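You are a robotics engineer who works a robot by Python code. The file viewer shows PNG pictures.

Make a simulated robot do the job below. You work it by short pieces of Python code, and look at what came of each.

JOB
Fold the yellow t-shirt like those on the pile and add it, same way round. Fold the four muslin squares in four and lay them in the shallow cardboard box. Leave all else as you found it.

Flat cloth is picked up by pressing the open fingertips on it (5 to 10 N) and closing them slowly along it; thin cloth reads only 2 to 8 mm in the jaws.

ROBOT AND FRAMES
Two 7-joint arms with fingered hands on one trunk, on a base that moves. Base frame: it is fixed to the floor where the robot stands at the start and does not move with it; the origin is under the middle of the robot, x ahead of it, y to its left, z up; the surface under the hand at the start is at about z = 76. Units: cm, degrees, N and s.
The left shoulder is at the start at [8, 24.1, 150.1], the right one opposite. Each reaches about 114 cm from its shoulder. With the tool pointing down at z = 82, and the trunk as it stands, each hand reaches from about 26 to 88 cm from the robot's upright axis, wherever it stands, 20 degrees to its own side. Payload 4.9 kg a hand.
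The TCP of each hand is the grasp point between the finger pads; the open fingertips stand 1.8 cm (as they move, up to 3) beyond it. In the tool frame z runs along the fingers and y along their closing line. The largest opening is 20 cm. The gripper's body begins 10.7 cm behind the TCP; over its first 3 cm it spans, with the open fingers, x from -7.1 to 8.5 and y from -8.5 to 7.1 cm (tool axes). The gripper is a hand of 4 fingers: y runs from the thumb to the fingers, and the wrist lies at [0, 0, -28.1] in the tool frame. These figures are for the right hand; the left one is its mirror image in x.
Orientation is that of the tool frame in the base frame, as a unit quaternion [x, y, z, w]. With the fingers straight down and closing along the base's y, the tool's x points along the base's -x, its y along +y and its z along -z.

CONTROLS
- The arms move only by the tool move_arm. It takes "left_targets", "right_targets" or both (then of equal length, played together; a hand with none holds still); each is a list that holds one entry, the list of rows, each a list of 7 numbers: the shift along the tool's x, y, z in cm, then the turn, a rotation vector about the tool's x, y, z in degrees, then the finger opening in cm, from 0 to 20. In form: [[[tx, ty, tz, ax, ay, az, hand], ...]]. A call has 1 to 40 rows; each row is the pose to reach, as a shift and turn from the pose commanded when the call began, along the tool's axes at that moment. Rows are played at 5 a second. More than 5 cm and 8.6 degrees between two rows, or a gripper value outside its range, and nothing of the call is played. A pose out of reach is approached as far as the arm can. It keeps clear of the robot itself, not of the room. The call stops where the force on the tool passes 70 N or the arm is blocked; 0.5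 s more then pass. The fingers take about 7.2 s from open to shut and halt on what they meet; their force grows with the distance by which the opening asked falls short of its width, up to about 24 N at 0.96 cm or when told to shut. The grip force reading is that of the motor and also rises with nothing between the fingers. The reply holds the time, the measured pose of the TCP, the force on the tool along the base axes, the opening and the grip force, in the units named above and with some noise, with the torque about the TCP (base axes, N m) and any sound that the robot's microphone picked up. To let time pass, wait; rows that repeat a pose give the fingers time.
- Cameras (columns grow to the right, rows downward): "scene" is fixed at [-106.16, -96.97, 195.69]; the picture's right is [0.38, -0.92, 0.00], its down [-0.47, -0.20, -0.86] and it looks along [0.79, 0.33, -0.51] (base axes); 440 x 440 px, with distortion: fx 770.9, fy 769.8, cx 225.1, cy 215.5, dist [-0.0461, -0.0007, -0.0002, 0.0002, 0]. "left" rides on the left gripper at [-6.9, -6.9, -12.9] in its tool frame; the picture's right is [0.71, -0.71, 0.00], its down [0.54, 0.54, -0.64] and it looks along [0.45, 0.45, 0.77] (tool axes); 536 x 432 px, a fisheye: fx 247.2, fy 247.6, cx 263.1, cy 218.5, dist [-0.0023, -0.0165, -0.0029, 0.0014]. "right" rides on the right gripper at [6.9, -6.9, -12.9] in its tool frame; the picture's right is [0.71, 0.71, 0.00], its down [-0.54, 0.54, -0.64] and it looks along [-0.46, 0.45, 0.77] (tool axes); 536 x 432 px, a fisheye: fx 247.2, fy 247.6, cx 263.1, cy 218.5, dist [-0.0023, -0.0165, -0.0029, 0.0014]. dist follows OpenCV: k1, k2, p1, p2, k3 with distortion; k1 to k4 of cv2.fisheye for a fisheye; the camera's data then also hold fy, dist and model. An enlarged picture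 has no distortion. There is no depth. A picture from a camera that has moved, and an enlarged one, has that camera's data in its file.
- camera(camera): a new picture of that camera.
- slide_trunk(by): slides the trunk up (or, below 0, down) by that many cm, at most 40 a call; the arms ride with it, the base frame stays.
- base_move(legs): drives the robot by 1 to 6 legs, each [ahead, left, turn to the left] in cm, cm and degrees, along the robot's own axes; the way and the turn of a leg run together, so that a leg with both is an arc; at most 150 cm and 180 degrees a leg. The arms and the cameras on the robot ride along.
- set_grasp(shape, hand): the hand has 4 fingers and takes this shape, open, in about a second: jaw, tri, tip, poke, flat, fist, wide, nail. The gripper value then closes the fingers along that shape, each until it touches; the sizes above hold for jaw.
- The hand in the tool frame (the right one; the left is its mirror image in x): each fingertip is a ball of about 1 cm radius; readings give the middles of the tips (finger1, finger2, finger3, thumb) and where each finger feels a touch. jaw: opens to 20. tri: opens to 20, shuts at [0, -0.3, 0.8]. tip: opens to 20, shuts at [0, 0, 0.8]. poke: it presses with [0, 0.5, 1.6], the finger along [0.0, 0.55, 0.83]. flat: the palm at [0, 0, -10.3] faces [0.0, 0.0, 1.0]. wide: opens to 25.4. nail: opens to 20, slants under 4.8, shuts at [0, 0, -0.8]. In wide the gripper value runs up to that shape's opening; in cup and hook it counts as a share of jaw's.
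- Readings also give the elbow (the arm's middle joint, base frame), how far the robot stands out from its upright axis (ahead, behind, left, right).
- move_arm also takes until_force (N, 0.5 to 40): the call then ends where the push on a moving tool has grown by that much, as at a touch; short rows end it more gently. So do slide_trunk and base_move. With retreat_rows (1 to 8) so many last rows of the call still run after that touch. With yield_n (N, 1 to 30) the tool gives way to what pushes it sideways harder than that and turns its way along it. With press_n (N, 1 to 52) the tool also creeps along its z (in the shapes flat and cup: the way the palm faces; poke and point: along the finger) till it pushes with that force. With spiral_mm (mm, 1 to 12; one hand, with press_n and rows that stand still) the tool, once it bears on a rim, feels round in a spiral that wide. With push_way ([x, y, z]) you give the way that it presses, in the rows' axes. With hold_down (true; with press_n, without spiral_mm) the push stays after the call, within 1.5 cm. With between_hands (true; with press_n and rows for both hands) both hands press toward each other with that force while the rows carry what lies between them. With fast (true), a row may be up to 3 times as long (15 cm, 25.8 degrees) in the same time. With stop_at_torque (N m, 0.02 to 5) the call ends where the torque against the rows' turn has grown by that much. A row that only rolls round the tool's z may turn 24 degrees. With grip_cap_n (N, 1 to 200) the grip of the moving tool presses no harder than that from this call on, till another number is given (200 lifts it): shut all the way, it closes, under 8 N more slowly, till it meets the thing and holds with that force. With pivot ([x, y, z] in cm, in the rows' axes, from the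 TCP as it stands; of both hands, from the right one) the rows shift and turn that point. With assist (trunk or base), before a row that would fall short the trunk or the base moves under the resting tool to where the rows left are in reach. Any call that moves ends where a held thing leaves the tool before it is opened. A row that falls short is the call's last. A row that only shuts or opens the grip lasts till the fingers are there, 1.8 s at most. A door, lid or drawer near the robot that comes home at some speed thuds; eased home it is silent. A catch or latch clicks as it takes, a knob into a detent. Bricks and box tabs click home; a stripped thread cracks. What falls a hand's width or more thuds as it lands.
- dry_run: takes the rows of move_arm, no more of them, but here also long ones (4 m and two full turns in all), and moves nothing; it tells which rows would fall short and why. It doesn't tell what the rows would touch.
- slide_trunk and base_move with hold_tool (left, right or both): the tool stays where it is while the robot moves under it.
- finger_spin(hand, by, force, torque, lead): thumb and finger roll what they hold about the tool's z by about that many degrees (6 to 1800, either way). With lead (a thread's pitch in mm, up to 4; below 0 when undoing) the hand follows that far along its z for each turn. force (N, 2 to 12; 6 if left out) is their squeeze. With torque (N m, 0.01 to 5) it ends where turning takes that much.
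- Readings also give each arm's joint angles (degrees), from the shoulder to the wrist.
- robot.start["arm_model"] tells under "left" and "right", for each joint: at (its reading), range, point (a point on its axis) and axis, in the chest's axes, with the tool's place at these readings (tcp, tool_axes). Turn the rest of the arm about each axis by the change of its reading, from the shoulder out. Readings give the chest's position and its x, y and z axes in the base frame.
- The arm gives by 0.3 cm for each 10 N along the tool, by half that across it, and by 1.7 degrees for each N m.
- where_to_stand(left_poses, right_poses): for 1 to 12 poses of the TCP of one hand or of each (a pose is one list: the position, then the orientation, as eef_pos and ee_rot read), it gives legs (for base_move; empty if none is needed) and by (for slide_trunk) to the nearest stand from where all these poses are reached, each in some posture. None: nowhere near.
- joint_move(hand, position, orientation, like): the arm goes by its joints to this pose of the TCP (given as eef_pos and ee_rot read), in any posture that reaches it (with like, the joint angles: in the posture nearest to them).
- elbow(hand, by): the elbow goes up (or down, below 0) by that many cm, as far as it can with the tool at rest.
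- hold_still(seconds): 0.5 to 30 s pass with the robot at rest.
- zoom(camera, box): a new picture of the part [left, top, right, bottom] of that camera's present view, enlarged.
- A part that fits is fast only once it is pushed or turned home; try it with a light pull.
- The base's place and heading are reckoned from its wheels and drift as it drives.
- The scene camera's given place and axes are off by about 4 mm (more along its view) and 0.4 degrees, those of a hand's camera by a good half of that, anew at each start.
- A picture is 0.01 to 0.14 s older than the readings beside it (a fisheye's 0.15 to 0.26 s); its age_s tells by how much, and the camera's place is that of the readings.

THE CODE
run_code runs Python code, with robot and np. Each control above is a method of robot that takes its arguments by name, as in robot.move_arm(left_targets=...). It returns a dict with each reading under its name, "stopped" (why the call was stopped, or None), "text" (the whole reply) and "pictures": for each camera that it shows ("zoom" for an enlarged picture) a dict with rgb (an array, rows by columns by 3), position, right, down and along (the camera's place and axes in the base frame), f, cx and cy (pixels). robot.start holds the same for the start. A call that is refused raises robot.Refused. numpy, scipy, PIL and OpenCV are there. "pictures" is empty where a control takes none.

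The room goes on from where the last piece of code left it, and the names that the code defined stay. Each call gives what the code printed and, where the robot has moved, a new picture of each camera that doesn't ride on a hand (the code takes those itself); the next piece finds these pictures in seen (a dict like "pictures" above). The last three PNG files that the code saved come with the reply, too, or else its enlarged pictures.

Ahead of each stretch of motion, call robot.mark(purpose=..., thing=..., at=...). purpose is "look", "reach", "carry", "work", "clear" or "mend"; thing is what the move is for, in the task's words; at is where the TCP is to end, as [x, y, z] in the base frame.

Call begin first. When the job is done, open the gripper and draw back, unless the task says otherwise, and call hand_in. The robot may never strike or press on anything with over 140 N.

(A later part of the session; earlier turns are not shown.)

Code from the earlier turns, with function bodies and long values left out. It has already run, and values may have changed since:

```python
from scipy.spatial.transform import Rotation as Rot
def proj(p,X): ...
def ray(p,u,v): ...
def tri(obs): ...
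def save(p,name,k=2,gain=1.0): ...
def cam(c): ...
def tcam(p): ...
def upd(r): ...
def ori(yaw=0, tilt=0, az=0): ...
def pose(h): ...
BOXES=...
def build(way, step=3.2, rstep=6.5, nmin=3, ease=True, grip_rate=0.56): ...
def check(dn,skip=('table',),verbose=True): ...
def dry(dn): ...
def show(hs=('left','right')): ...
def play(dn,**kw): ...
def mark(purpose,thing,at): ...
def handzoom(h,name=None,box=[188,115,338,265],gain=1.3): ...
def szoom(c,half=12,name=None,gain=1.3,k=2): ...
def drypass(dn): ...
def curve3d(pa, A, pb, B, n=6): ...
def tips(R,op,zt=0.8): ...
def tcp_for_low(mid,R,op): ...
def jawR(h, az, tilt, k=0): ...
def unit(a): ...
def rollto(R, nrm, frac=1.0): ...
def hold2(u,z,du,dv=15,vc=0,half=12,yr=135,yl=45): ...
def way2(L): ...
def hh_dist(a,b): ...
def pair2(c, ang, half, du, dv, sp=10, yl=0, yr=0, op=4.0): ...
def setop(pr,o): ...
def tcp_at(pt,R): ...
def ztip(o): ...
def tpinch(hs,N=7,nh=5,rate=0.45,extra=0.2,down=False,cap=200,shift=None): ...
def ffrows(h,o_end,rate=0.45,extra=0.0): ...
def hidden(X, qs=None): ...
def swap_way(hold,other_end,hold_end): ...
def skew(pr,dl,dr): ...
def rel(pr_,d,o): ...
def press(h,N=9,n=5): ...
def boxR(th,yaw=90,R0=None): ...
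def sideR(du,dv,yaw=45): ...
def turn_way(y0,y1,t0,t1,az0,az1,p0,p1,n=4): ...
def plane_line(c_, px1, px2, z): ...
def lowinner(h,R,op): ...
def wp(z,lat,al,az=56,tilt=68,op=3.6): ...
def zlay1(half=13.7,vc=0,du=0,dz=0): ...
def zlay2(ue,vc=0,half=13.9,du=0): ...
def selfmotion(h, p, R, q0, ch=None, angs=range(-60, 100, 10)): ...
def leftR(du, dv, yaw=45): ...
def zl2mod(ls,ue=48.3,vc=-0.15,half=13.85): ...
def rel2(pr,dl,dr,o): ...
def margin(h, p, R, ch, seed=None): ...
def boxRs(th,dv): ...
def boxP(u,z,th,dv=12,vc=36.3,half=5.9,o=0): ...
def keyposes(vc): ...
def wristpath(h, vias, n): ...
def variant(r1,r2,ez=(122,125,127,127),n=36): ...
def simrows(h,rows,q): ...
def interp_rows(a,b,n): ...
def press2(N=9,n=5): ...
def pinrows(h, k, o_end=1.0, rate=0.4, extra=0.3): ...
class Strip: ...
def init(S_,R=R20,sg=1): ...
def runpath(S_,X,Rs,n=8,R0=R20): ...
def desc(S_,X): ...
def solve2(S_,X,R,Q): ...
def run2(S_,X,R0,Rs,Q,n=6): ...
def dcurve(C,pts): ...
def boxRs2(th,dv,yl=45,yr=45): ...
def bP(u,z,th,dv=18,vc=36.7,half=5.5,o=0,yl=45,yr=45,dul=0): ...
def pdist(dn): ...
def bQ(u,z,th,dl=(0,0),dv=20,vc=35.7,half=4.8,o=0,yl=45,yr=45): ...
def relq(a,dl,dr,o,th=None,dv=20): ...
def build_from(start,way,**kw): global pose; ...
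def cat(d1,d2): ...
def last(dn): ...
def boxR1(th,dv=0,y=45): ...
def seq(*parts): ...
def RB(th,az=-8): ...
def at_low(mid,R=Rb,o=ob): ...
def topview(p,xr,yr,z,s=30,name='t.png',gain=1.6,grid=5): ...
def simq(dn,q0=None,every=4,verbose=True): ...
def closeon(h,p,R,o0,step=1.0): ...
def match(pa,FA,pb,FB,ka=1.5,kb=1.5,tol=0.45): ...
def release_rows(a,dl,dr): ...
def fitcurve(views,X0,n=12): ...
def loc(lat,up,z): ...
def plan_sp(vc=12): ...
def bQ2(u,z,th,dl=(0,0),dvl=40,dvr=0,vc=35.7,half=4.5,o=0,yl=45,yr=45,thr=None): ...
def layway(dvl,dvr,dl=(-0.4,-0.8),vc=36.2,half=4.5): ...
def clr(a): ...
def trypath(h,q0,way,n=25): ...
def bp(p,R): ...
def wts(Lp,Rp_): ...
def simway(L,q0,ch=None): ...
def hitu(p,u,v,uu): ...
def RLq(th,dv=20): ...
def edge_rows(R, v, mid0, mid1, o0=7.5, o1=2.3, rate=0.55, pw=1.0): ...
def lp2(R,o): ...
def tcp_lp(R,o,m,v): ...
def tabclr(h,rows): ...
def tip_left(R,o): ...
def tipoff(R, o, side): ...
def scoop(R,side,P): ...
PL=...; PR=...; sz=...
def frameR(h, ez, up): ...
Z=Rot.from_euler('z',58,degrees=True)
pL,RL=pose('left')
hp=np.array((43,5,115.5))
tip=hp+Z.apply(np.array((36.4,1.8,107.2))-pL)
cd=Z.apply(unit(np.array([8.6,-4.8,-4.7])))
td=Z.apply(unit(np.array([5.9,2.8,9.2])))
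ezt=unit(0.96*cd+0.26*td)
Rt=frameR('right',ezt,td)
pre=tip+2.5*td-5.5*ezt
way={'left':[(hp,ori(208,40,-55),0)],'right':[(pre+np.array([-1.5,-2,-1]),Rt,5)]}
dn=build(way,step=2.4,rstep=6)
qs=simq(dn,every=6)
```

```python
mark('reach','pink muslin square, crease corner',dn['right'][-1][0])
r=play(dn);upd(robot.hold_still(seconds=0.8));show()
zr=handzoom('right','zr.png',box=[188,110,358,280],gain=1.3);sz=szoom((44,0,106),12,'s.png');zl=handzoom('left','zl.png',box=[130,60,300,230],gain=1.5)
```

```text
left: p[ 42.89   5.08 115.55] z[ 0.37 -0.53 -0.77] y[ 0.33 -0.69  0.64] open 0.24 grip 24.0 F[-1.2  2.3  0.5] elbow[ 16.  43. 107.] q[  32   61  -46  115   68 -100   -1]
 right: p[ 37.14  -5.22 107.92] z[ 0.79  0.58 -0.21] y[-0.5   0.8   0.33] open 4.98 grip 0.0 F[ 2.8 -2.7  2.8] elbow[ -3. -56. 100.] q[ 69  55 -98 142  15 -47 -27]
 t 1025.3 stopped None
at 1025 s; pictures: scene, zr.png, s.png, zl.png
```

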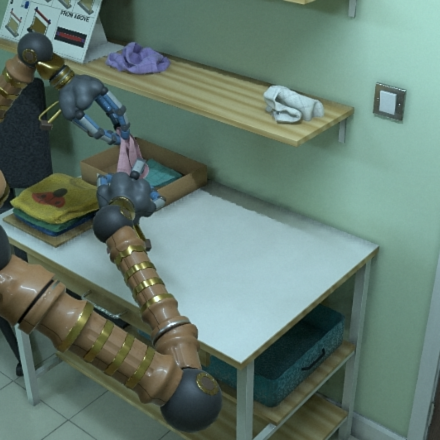

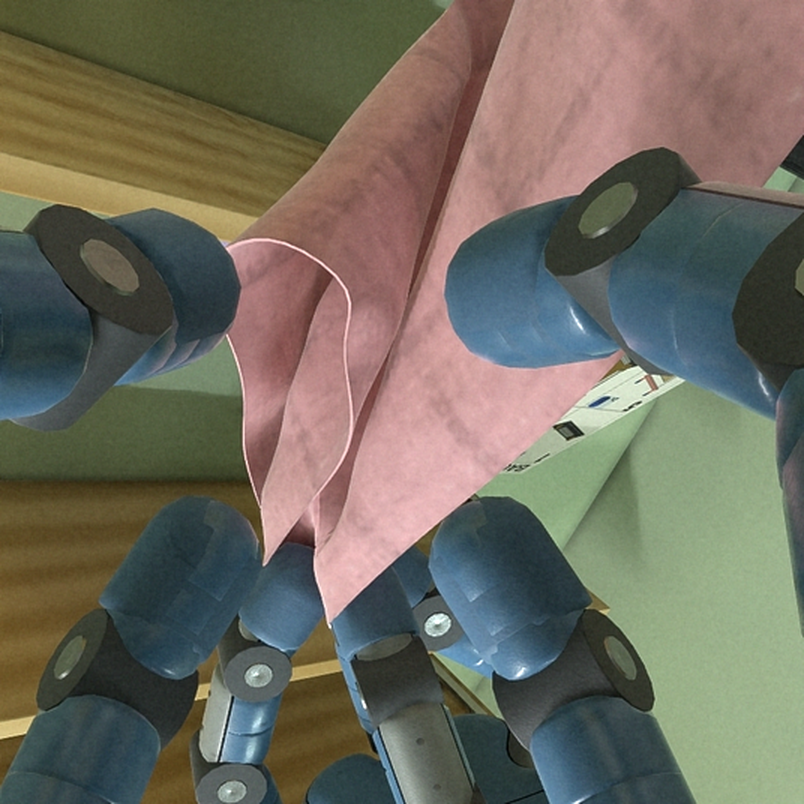

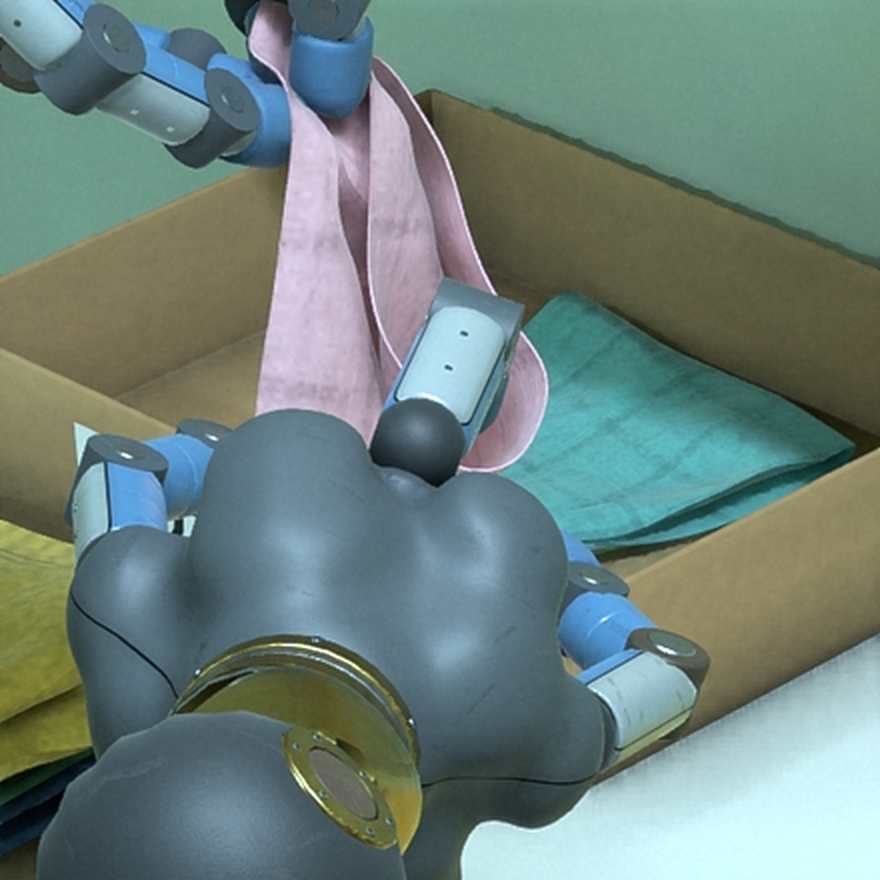

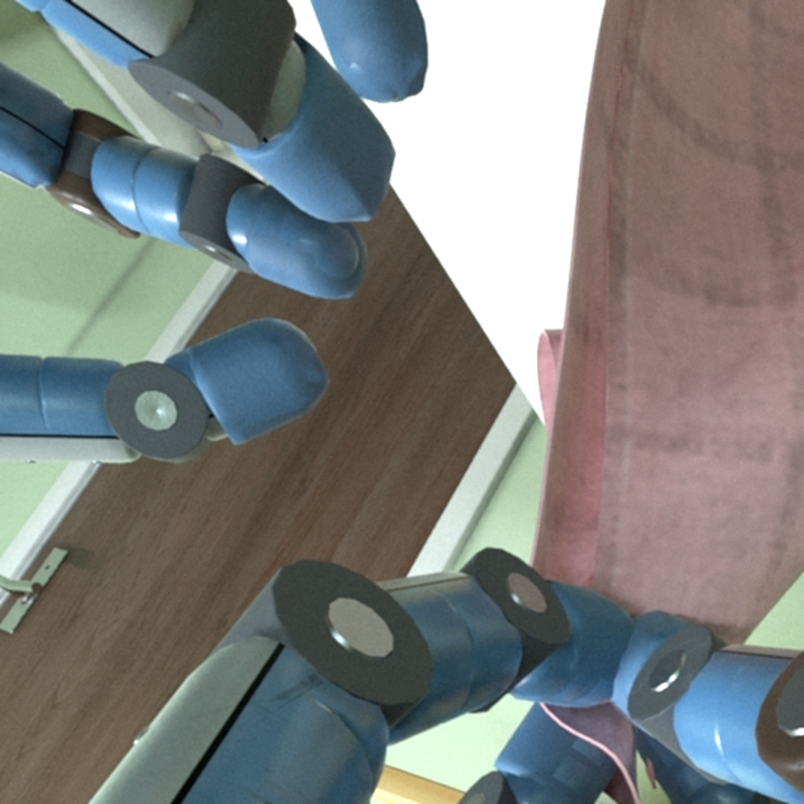

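```python
p,R=pose('right');ex=R.apply([.707,.707,0]);ed=R.apply([.707,-.707,0]);ez=R.apply([0,0,1])
def L3(X): d=np.array(X)-p;return np.round([d@ex,-d@ed,d@ez],1)
for nm,obs in [('tip',[(zr,270/1.5,240/1.5),(sz,490/2,470/2)]),('tip2',[(zr,270/1.5,240/1.5),(zl,545/1.5,332/1.5)]),('top',[(zr,265/1.5,565/1.5),(sz,378/2,58/2)])]:
    X,e=tri(obs);print(nm,X,e,L3(X))
curve3d(zr,np.array([(235,245),(222,290),(240,370),(245,440),(262,505)])/1.5,sz,np.array([(490,470),(530,455),(548,400),(528,340),(470,230),(440,150),(378,58)])/2)
curve3d(zr,np.array([(350,310),(347,370),(352,425),(335,470),(315,500),(315,545)])/1.5,sz,np.array([(440,440),(402,368),(380,320),(368,240),(372,150),(370,70)])/2)
print(ex.round(2),ed.round(2),ez.round(2))
```

```text
tip [ 43.11  -2.81 106.51] [0.21, 0.21] [-1.4 -0.8  6.4]
tip2 [ 43.12  -2.81 106.21] [0.35, 0.35] [-1.3 -1.   6.5]
top [ 44.96   3.01 116.25] [0.24, 0.24] [-2.7 10.3  9.2]
[157. 163.] 12 (array([ 43.67,  -3.37, 106.89]), [0.01, 0.01])
[149. 197.] 9 (array([ 42.5 ,  -4.19, 107.54]), [0.01, 0.01])
[157. 232.] 74 (array([ 46.26,   0.15, 110.29]), [0.01, 0.01])
[161. 267.] 95 (array([ 46.32,   1.2 , 111.8 ]), [0.01, 0.01])
[166. 302.] 120 (array([ 46.53,   2.46, 113.56]), [0.01, 0.01])
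[175. 337.] 143 (array([ 46.25,   3.62, 115.17]), [0.01, 0.01])
[233. 207.] 14 (array([ 43.05,  -0.15, 107.54]), [0.01, 0.01])
[232. 239.] 119 (array([ 48.5 ,   6.86, 111.18]), [0.01, 0.01])
[234. 272.] 52 (array([ 42.87,   1.13, 109.87]), [0.02, 0.02])
[227. 303.] 52 (array([ 41.87,   0.2 , 110.54]), [0.11, 0.11])
[211. 331.] 52 (array([ 41.06,  -0.77, 111.19]), [0.03, 0.03])
[210. 363.] 52 (array([ 40.15,  -1.49, 111.74]), [0.19, 0.19])
[-0.61  0.68 -0.42] [ 0.1  -0.46 -0.88] [ 0.79  0.58 -0.21]
at 1025 s; pictures: none, as the robot has not moved
```

```python
def loc(lat,up,z): return p+lat*ex-up*ed+z*ez
dn=build({'right':[(loc(-1.1,2.0,4.5),R,5),(loc(-0.85,2.3,8.8),R,4.8)]},step=1.4,rstep=4);res,hh=check(dn,skip=())
if hh[0]>=1 and drypass(dn):
    mark('reach','pink muslin square, crease corner',dn['right'][-1][0])
    r=play(dn);upd(robot.hold_still(seconds=0.5));show(['right'])
    zr2=handzoom('right','zr.png',gain=1.3);sz=szoom((44,0,106),12,'s.png');save(cam('right'),'r.png',2,1.3)
```

```text
check right hand (22.2, 'shelf', 8) arm (31.0, 'table', 8) ikerr 0 q [ 55.  56. -89. 130.  15. -47. -25.]
 rows 9 hand-hand (3.0, 8)
 right: p[ 44.35   0.41 108.48] z[ 0.79  0.58 -0.21] y[-0.5   0.8   0.33] open 4.74 grip 0.0 F[ 2.1 -3.6  1.4] elbow[  6. -51. 100.] q[ 54  55 -89 131  14 -48 -26]
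 t 1028.3 stopped None
at 1029 s; pictures: scene, zr.png, s.png, r.png
```

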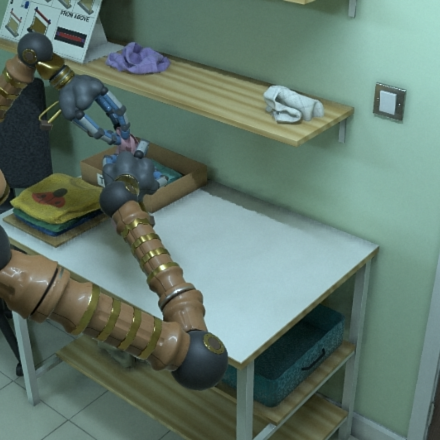

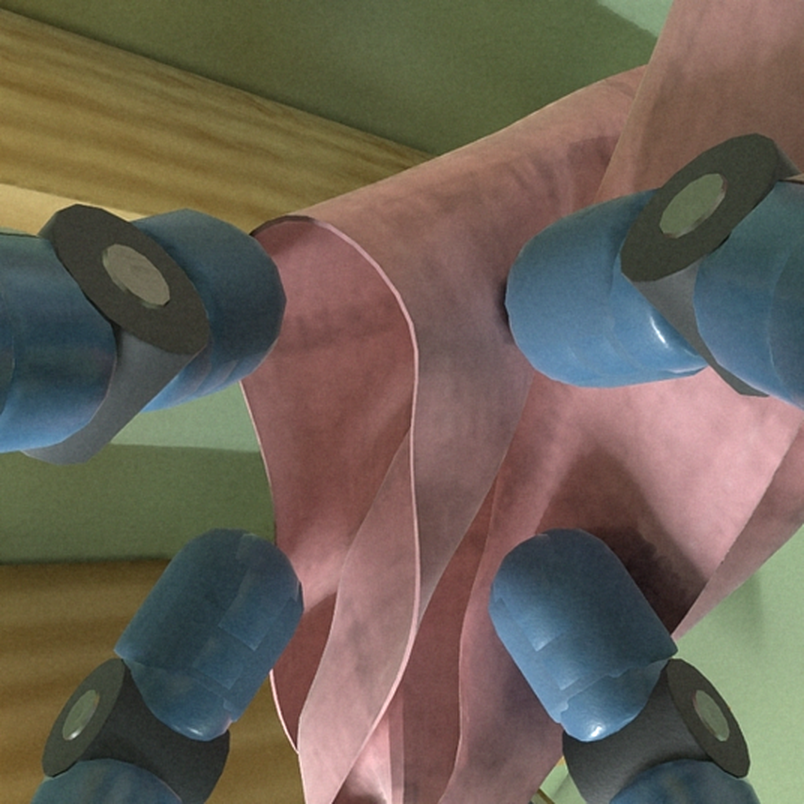

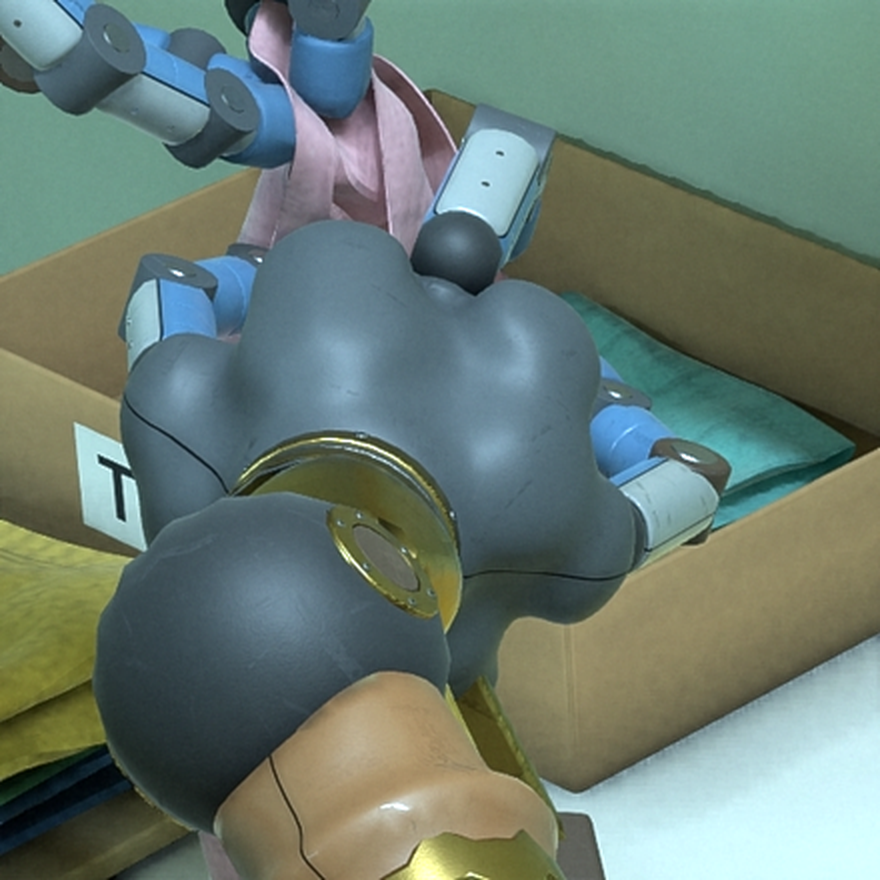

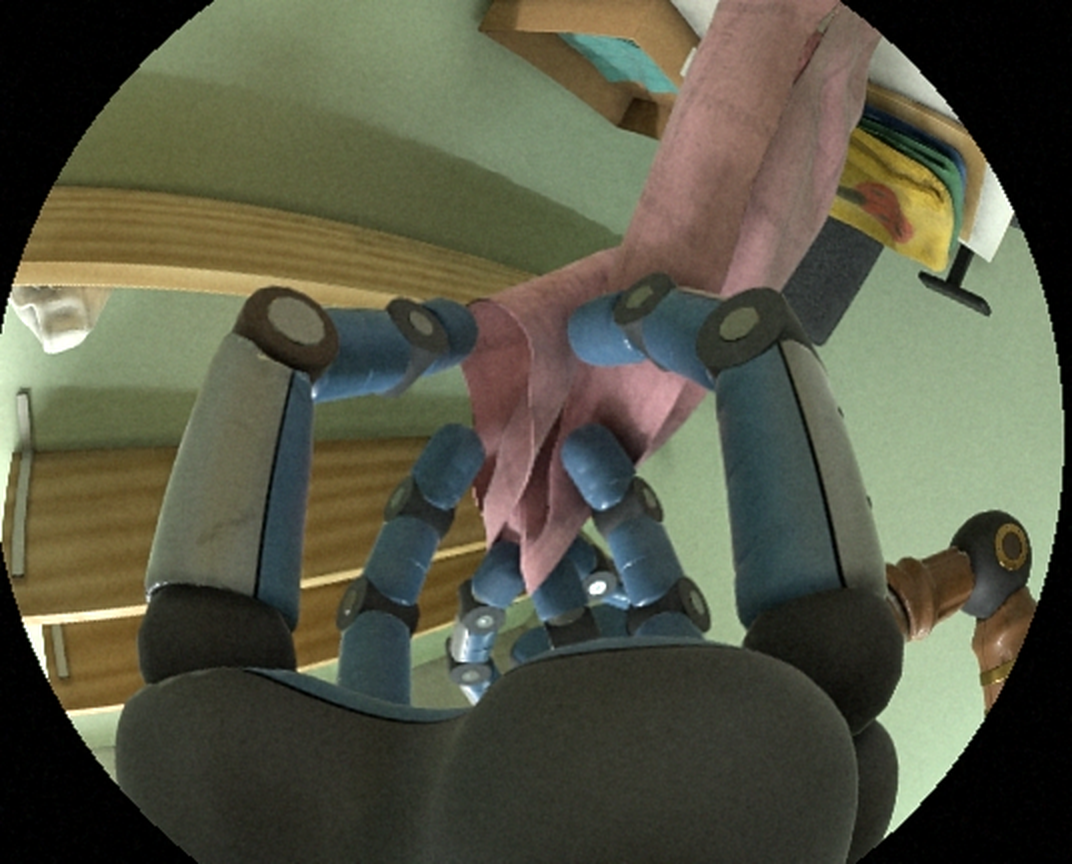

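```python
import inspect
print(BOXES)
zr=handzoom('right','a.png',box=[150,80,380,310])
c=cam('right');save(c,'b.png',1.6,1.3)
s=szoom((44,2,104),20,'c.png')
```

```text
{'shelf': ([69.3, -30.2, 113.4], [96.3, 70, 115]), 'upshelf': ([70, -30.2, 146], [96.3, 70, 151]), 'wall': ([96.3, -200, 0], [110, 200, 250]), 'boxF': ([68.7, 20.4, 76], [69.6, 52.4, 83.1]), 'boxR': ([68.7, 20.0, 76], [94.5, 20.9, 83.1]), 'boxL': ([68.7, 51.6, 76], [94.5, 52.6, 83.1]), 'boxB': ([93.7, 20.4, 76], [94.5, 52.4, 83.1]), 'pile': ([39, 30, 76], [64, 50.5, 85]), 'table': ([32.35, -41.5, 73.4], [96.3, 56, 76]), 'sign': ([72, 50, 115], [93, 85, 150]), 'chair': ([52, 62, 40], [95, 130, 104]), 'drawer': ([34.6, -33, 65], [90, 44, 73.4]), 'handle': ([32.2, 0, 67.2], [35, 14.5, 68.9])}
at 1029 s; pictures: a.png, b.png, c.png
```

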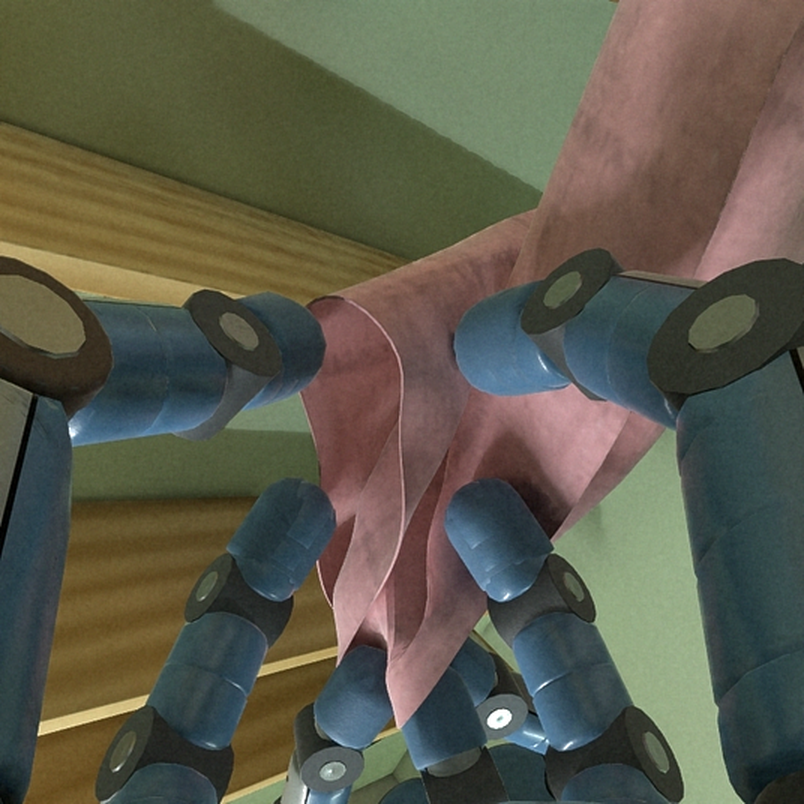

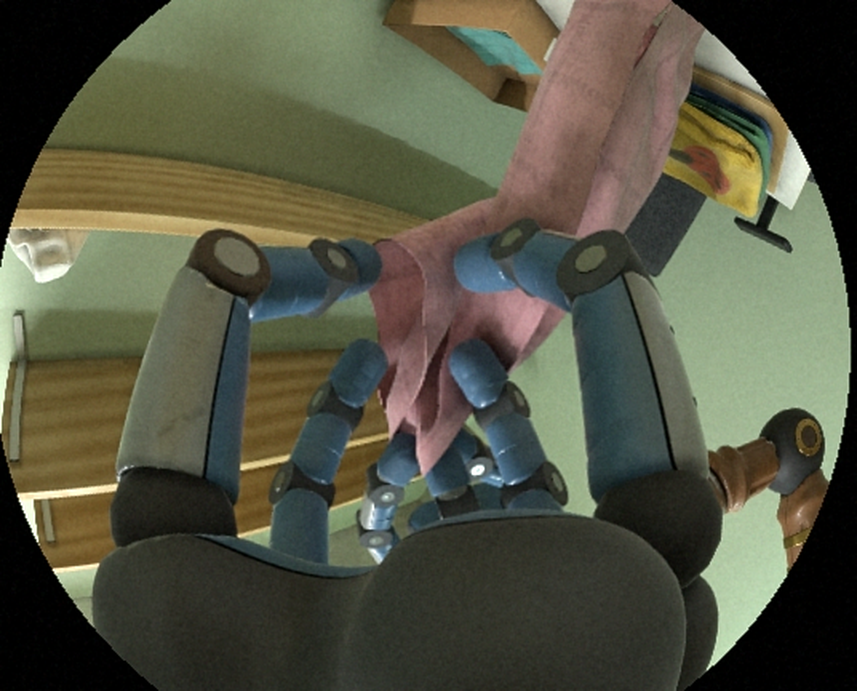

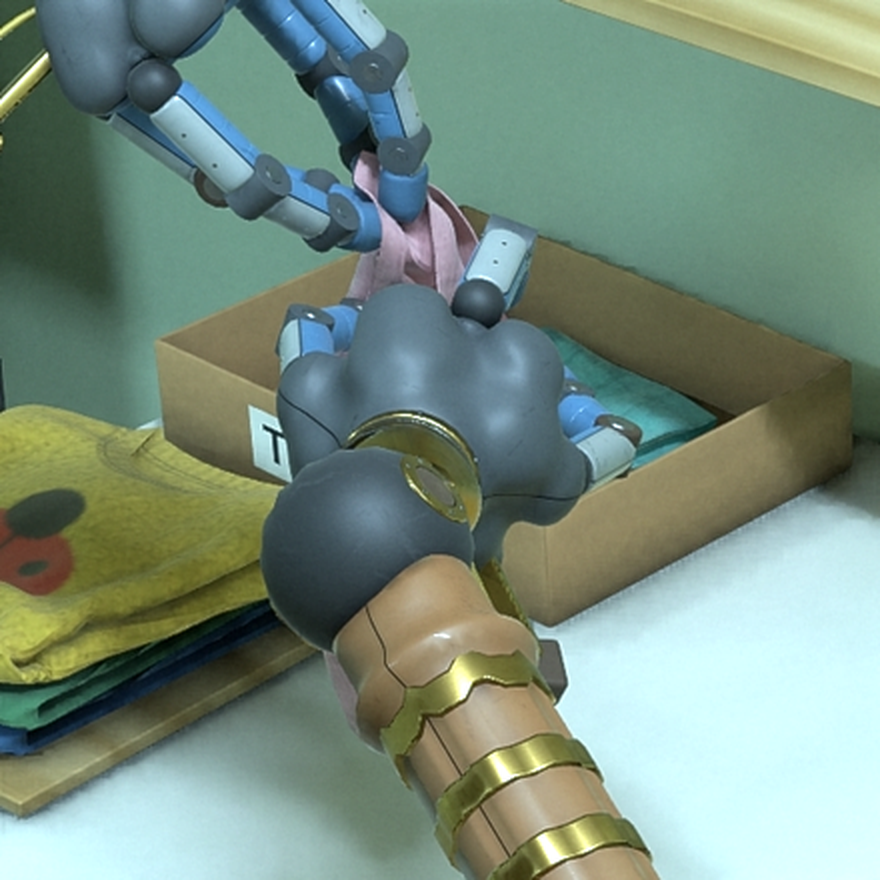

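```python
show()
pr,Rr=pose('right');pl,Rl=pose('left')
ezr=Rr.apply([0,0,1]);exr=Rr.apply([1,1,0])/2**.5;edr=Rr.apply([1,-1,0])/2**.5
print(exr,edr,ezr, zr['rgb'].shape)
cl=pl+Rl.apply([0,0,0.5])
def tolocal(X): d=np.array(X)-pr;return np.array([d@exr,d@edr,d@ezr]).round(2)
print('left clamp local',tolocal(cl))
for nm,(u,v) in {'tip':(335,297),'in1':(400,370),'in2':(402,530),'in3':(360,640),'out1':(303,395),'out2':(320,470),'out3':(320,580)}.items():
    o,d=ray(zr,u/1.5,v/1.5)
    print(nm,[(tolocal(o+t*d).tolist(),round(float(np.linalg.norm(o+t*d-cl)),1)) for t in (13,15,17,19,21,23)])
print([tolocal(pr+t) for t in tips(Rr,4.8)])
```

```text
left: p[ 42.89   5.07 115.55] z[ 0.37 -0.53 -0.77] y[ 0.33 -0.69  0.64] open 0.24 grip 24.2 F[-0.8  2.5  0.4] elbow[ 16.  43. 107.] q[  32   61  -46  116   68 -100   -1]
 right: p[ 44.35   0.41 108.48] z[ 0.79  0.58 -0.21] y[-0.5   0.8   0.33] open 4.74 grip 0.0 F[ 2.1 -3.6  1.4] elbow[  6. -51. 100.] q[ 54  55 -89 131  14 -48 -26]
 t 1028.3 stopped None
[-0.60509323  0.67665402 -0.41952535] [ 0.10269154 -0.45620494 -0.88392958] [ 0.78950404  0.57794151 -0.20655987] (536, 536, 3)
left clamp local [ 0.94 -8.05  0.15]
tip [([-1.02, 4.57, -1.16], 12.8), ([-1.18, 3.75, 0.66], 12.0), ([-1.34, 2.94, 2.48], 11.5), ([-1.5, 2.13, 4.3], 11.3), ([-1.66, 1.31, 6.12], 11.4), ([-1.82, 0.5, 7.94], 11.9)]
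in1 [([0.15, 3.41, -1.7], 11.6), ([0.16, 2.41, 0.03], 10.5), ([0.18, 1.42, 1.77], 9.6), ([0.2, 0.43, 3.51], 9.1), ([0.21, -0.57, 5.24], 9.1), ([0.23, -1.56, 6.98], 9.4)]
in2 [([0.19, 1.03, -3.44], 9.8), ([0.21, -0.32, -1.97], 8.0), ([0.23, -1.68, -0.51], 6.4), ([0.26, -3.04, 0.96], 5.1), ([0.28, -4.4, 2.43], 4.4), ([0.3, -5.76, 3.9], 4.4)]
in3 [([-0.58, -0.32, -4.92], 9.4), ([-0.67, -1.88, -3.68], 7.4), ([-0.77, -3.45, -2.44], 5.5), ([-0.86, -5.02, -1.2], 3.8), ([-0.96, -6.58, 0.04], 2.4), ([-1.05, -8.15, 1.28], 2.3)]
out1 [([-1.62, 3.07, -2.02], 11.6), ([-1.88, 2.03, -0.34], 10.5), ([-2.13, 0.98, 1.35], 9.6), ([-2.39, -0.06, 3.04], 9.1), ([-2.64, -1.11, 4.72], 9.0), ([-2.9, -2.15, 6.41], 9.4)]
out2 [([-1.33, 1.93, -2.78], 10.6), ([-1.54, 0.71, -1.21], 9.2), ([-1.75, -0.51, 0.36], 8.0), ([-1.96, -1.74, 1.93], 7.2), ([-2.17, -2.96, 3.5], 6.8), ([-2.38, -4.18, 5.07], 7.1)]
out3 [([-1.32, 0.43, -4.14], 9.8), ([-1.53, -1.02, -2.78], 8.0), ([-1.74, -2.47, -1.42], 6.4), ([-1.94, -3.92, -0.06], 5.0), ([-2.15, -5.37, 1.3], 4.2), ([-2.36, -6.82, 2.66], 4.3)]
[array([2.4, 2.4, 0.8]), array([ 2.4, -2.4,  0.8]), array([-2.4, -2.4,  0.8]), array([-2.4,  2.4,  0.8])]
at 1029 s; pictures: none, as the robot has not moved
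```

```python
cL=cam('left');save(cL,'a.png',1.6,1.3);cLt=tcam(cL)
print(cLt['position'],cLt['along'])
o,d=ray(zr,335/1.5,297/1.5)
P=np.array([o+t*d for t in (15,17,19,21,23)])
print(P.round(1),proj(cLt,P).round(0))
zl=handzoom('left','b.png',box=[170,70,370,270])
print((proj(zl,P)*1.5).round(0))
```

```text
[ 29.85596655  13.30433993 120.5       ] [ 0.82655047 -0.49855403 -0.2611    ]
[[ 46.   -1.7 105.5]
 [ 47.4  -0.4 105.9]
 [ 48.9   0.9 106.3]
 [ 50.3   2.2 106.8]
 [ 51.8   3.5 107.2]] [[258. 124.]
 [272. 137.]
 [286. 149.]
 [300. 162.]
 [313. 174.]]
[[354. 289.]
 [402. 335.]
 [448. 380.]
 [492. 423.]
 [535. 464.]]
at 1029 s; pictures: a.png, b.png
```

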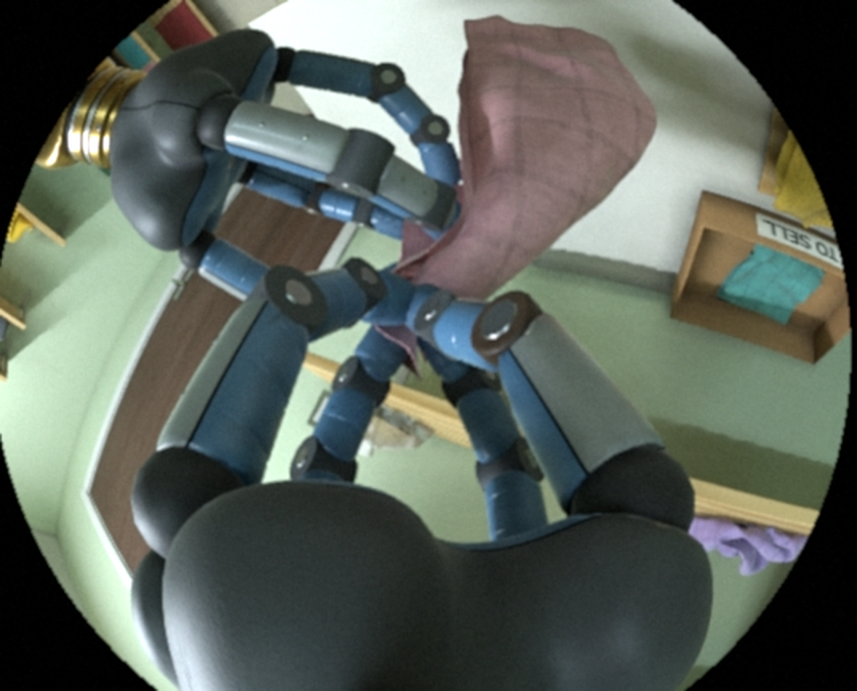

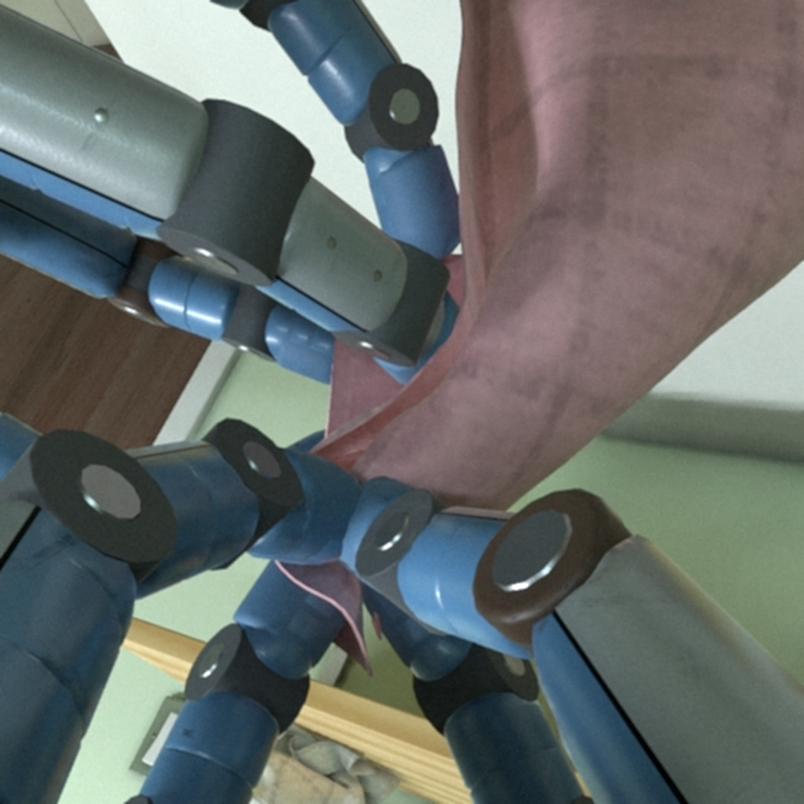

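```python
for (u,v) in [(333,345),(330,390),(327,432),(450,257)]:
    o,d=ray(zl,u/1.5,v/1.5)
    print((u,v))
    for t in (17,19,21,23,25,27):
        X=o+t*d;print('   ',tolocal(X),(proj(zr,[X])[0]*1.5).round(0),round(float(np.linalg.norm(X-cl)),1))
```

```text
(333, 345)
    [ 2.83 -4.76 -1.86] [503. 654.] 4.3
    [ 1.69 -3.2  -1.32] [461. 597.] 5.1
    [ 0.56 -1.65 -0.78] [416. 537.] 6.5
    [-0.57 -0.09 -0.23] [368. 471.] 8.1
    [-1.7   1.47  0.31] [316. 401.] 9.9
    [-2.83  3.02  0.85] [260. 326.] 11.7
(330, 390)
    [ 2.22 -5.32 -1.59] [476. 659.] 3.5
    [ 1.02 -3.83 -1.01] [432. 605.] 4.4
    [-0.18 -2.34 -0.44] [385. 548.] 5.8
    [-1.39 -0.85  0.14] [335. 487.] 7.6
    [-2.59  0.64  0.71] [282. 422.] 9.4
    [-3.79  2.13  1.29] [226. 353.] 11.3
(327, 432)
    [ 1.67 -5.9  -1.34] [454. 664.] 2.7
    [ 0.4  -4.47 -0.73] [407. 613.] 3.7
    [-0.87 -3.05 -0.13] [359. 559.] 5.3
    [-2.14 -1.63  0.47] [308. 502.] 7.1
    [-3.41 -0.2   1.08] [254. 442.] 9.0
    [-4.68  1.22  1.68] [198. 379.] 10.9
(450, 257)
    [ 5.12 -3.83 -0.57] [588. 592.] 6.0
    [ 4.26 -2.17  0.12] [560. 527.] 6.8
    [ 3.4  -0.5   0.82] [530. 458.] 8.0
    [2.54 1.16 1.51] [499. 385.] 9.4
    [1.68 2.83 2.21] [465. 307.] 11.1
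    [0.81 4.49 2.9 ] [429. 223.] 12.8
at 1029 s; pictures: none, as the robot has not moved
```

```python
def L_(a,b,c): return pr+a*exr+b*edr+c*ezr
dn=build({'right':[(L_(-0.9,0.1,0.2),Rr,5.2),(L_(-0.9,0.1,2.4),Rr,5.2)]},step=1.0,nmin=4)
res,hh=check(dn)
if hh[0]>=1 and drypass(dn):
    mark('reach','pink muslin square',dn['right'][-1][0]);play(dn);show()
    zr2=handzoom('right','a.png',box=[150,80,380,310]);zl2=handzoom('left','b.png',box=[170,70,370,270])
```

```text
check right hand (19.7, 'shelf', 5) arm (30.1, 'table', 5) ikerr 0 q [ 52.  56. -88. 126.  15. -46. -26.]
 rows 6 hand-hand (2.2, 5)
 left: p[ 42.89   5.08 115.56] z[ 0.37 -0.53 -0.77] y[ 0.33 -0.69  0.64] open 0.24 grip 23.8 F[-0.9  2.6  0.4] elbow[ 16.  43. 107.] q[  32   61  -46  116   68 -100   -1]
 right: p[ 46.78   1.19 108.32] z[ 0.79  0.58 -0.21] y[-0.5   0.8   0.33] open 5.07 grip 0.0 F[ 1.8 -3.1  1.7] elbow[  7. -51. 101.] q[ 52  56 -88 127  15 -47 -26]
 t 1031.0 stopped None
at 1032 s; pictures: scene, a.png, b.png
```

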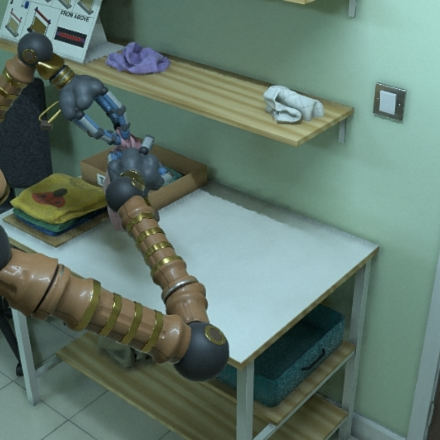

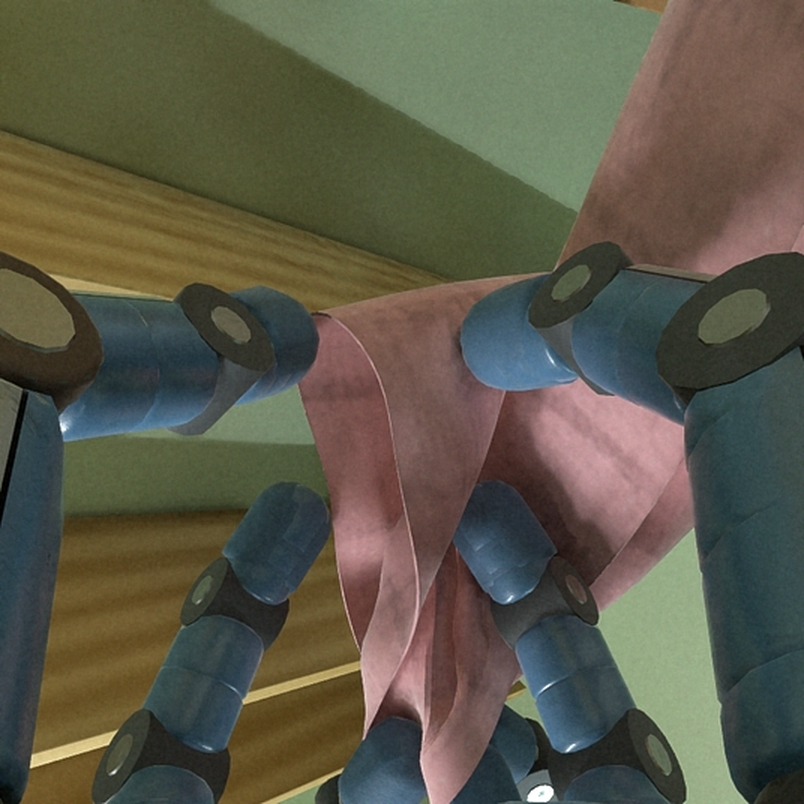

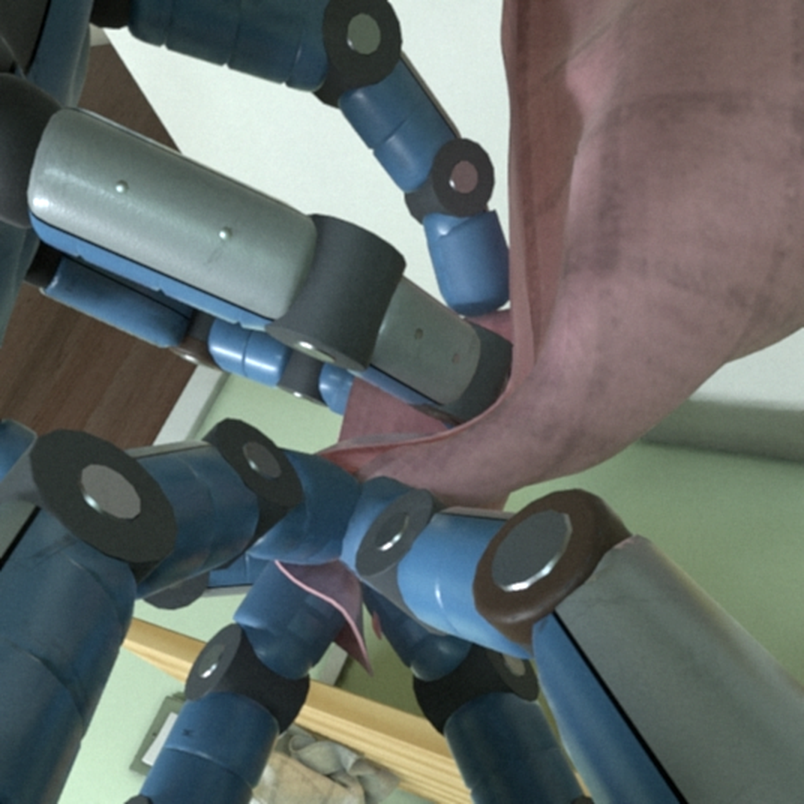

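```python
pr,Rr=pose('right');ezr=Rr.apply([0,0,1]);exr=Rr.apply([1,1,0])/2**.5;edr=Rr.apply([1,-1,0])/2**.5
piv=L_((1+2.6)/2**.5,0,0.8)
def swing(a,o,dlat=0,dd=0,dz=0):
    sg=np.sign(np.cross(ezr,exr)@edr)
    R=Rot.from_rotvec(edr*sg*np.radians(a))*Rr
    ex_=R.apply([1,1,0])/2**.5;ez_=R.apply([0,0,1])
    return (piv-ex_*(1+o/2)/2**.5-0.8*ez_+dlat*ex_+dd*edr+dz*ez_,R,o)
W=[swing(4,5.9,-0.2),swing(15,5.9,-0.2,0,0.1),swing(28,5.6,-0.1,0,0.3)]
dn=build({'right':W},step=1.0,rstep=4,nmin=4)
res,hh=check(dn);print(W[-1][1].apply([0,0,1]))
if hh[0]>=1 and drypass(dn):
    mark('reach','pink muslin square',dn['right'][-1][0]);play(dn);show()
    zr2=handzoom('right','a.png',box=[150,80,380,310]);zl2=handzoom('left','b.png',box=[170,70,370,270])
```

```text
check right hand (17.7, 'shelf', 9) arm (28.9, 'shelf', 9) ikerr 0 q [  43.  109. -117.  110.   76.    9.  -39.]
 rows 10 hand-hand (1.3, 7)
[ 0.41301662  0.82796189 -0.37933676]
 left: p[ 42.9    5.07 115.56] z[ 0.37 -0.53 -0.76] y[ 0.33 -0.69  0.64] open 0.24 grip 24.0 F[-1.2  2.3  0.8] elbow[ 16.  43. 107.] q[  32   61  -46  116   68 -100   -1]
 right: p[ 48.32   1.98 108.04] z[ 0.41  0.83 -0.38] y[-0.71  0.55  0.43] open 5.52 grip 0.1 F[ 2.5  0.  -0.8] elbow[ 14. -51. 137.] q[  44  107 -114  110   71    6  -35]
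 t 1034.0 stopped None
at 1035 s; pictures: scene, a.png, b.png
```

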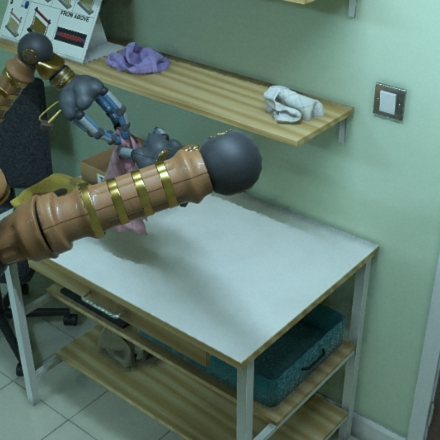

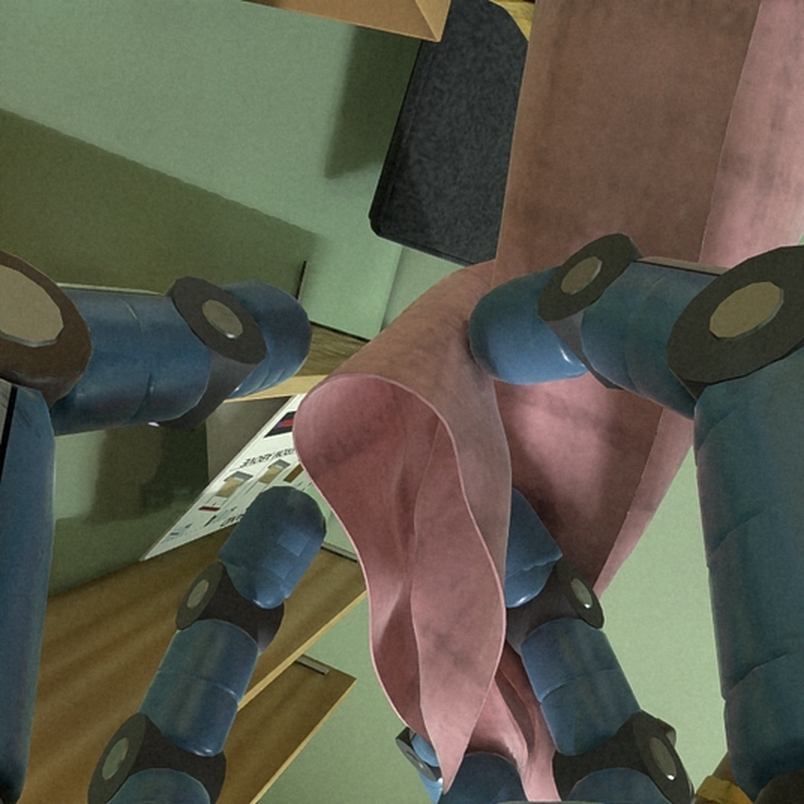

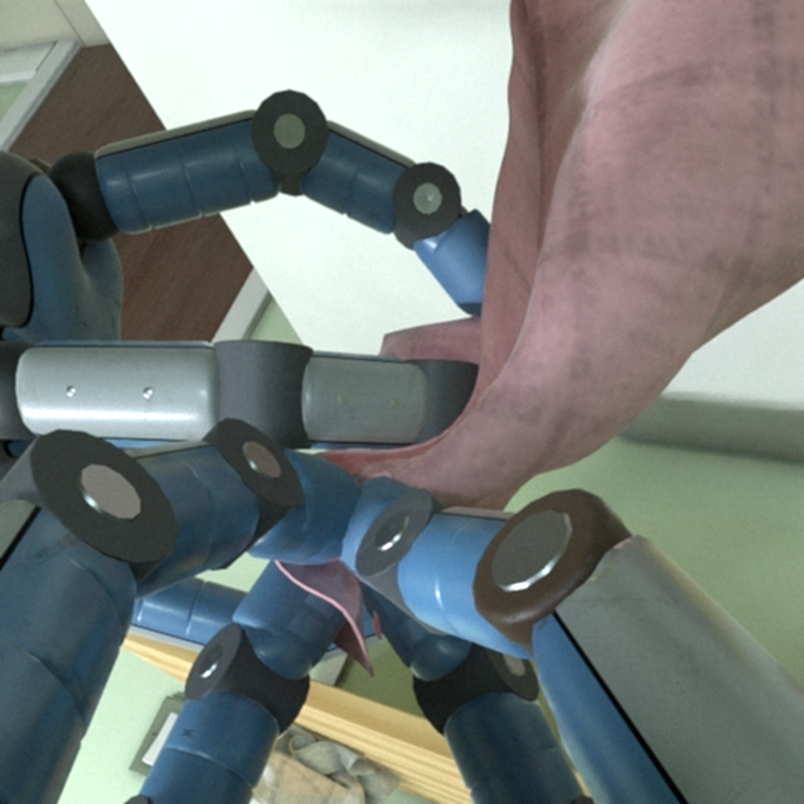

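```python
pr,Rr=pose('right');ezr=Rr.apply([0,0,1]);exr=Rr.apply([1,1,0])/2**.5;edr=Rr.apply([1,-1,0])/2**.5
print('clamp',tolocal(cl))
for (u,v) in [(385,335),(382,355),(430,325),(478,318)]:
    o,d=ray(zl2,u/1.5,v/1.5)
    print((u,v))
    for t in (21,23,25,26,27,28,29):
        X=o+t*d;print('   ',tolocal(X),(proj(zr2,[X])[0]*1.5).round(0),round(float(np.linalg.norm(X-cl)),1))
print([(tolocal(pr+t),(proj(zr2,[pr+t])[0]*1.5).round(0)) for t in tips(Rr,5.5)])
```

```text
clamp [ 3.71 -8.13 -2.53]
(385, 335)
    [ 4.04 -1.56 -2.25] [571. 580.] 6.6
    [ 2.81  0.02 -2.18] [523. 526.] 8.2
    [ 1.58  1.59 -2.11] [469. 464.] 10.0
    [ 0.96  2.38 -2.08] [439. 429.] 10.9
    [ 0.35  3.17 -2.04] [407. 392.] 11.8
    [-0.27  3.96 -2.01] [372. 352.] 12.7
    [-0.88  4.74 -1.97] [335. 309.] 13.7
(382, 355)
    [ 3.67 -1.85 -2.3 ] [552. 591.] 6.3
    [ 2.41 -0.3  -2.24] [503. 539.] 7.9
    [ 1.14  1.24 -2.18] [446. 480.] 9.7
    [ 0.51  2.02 -2.15] [415. 447.] 10.6
    [-0.13  2.79 -2.11] [381. 412.] 11.6
    [-0.76  3.56 -2.08] [345. 374.] 12.5
    [-1.39  4.34 -2.05] [306. 333.] 13.5
(430, 325)
    [ 4.29 -1.44 -1.16] [573. 543.] 6.9
    [ 3.09  0.14 -0.98] [529. 485.] 8.4
    [ 1.88  1.73 -0.81] [479. 421.] 10.2
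    [ 1.28  2.52 -0.73] [452. 386.] 11.1
    [ 0.67  3.31 -0.64] [423. 348.] 12.0
    [ 0.07  4.11 -0.55] [392. 308.] 12.9
    [-0.53  4.9  -0.47] [359. 265.] 13.9
(478, 318)
    [ 4.53 -1.43 -0.01] [574. 510.] 7.2
    [3.35 0.16 0.27] [532. 451.] 8.8
    [2.16 1.75 0.55] [486. 386.] 10.5
    [1.57 2.54 0.69] [461. 351.] 11.3
    [0.98 3.33 0.83] [435. 314.] 12.3
    [0.39 4.13 0.98] [408. 275.] 13.2
    [-0.2   4.92  1.12] [378. 233.] 14.1
[(array([2.65, 2.65, 0.8 ]), array([511., 344.])), (array([ 2.65, -2.65,  0.8 ]), array([490., 525.])), (array([-2.65, -2.65,  0.8 ]), array([290., 525.])), (array([-2.65,  2.65,  0.8 ]), array([267., 344.]))]
at 1035 s; pictures: none, as the robot has not moved
```

```python
rows=[]
oo=list(np.arange(5.1,1.0,-0.55))+[0.5,0,0]
for i,o in enumerate(oo):
    f=min(1,(i+1)/4);half=(1+max(o,0.6)/2)/2**.5
    rows.append((L_(0.1*f,2.65+0.2*f-half,-0.9*f),Rr,float(o)))
dn={'right':rows};res,hh=check(dn)
if hh[0]>=1 and drypass(dn):
    mark('reach','pink muslin square',dn['right'][-1][0]);play(dn);show()
    zr2=handzoom('right','a.png',box=[150,80,380,310]);zl2=handzoom('left','b.png',box=[170,70,370,270])
    print(np.linalg.norm(pose('right')[0]-pose('left')[0]))
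```

```text
check right hand (17.8, 'shelf', 0) arm (28.8, 'shelf', 0) ikerr 0 q [  44.  108. -117.  110.   70.   10.  -34.]
 rows 11 hand-hand (1.6, 0)
 left: p[ 42.9    5.05 115.54] z[ 0.36 -0.53 -0.77] y[ 0.34 -0.69  0.64] open 0.24 grip 24.6 F[-1.5  2.5  0.3] elbow[ 16.  43. 107.] q[  32   61  -46  116   68 -100   -1]
 right: p[ 47.96   0.39 106.64] z[ 0.41  0.83 -0.38] y[-0.71  0.55  0.43] open 0.66 grip 24.3 F[ 3.3 -0.7  3.6] elbow[ 14. -52. 137.] q[  45  107 -116  111   71    8  -36]
 t 1037.8 stopped None
11.252666350692182
at 1039 s; pictures: scene, a.png, b.png
```

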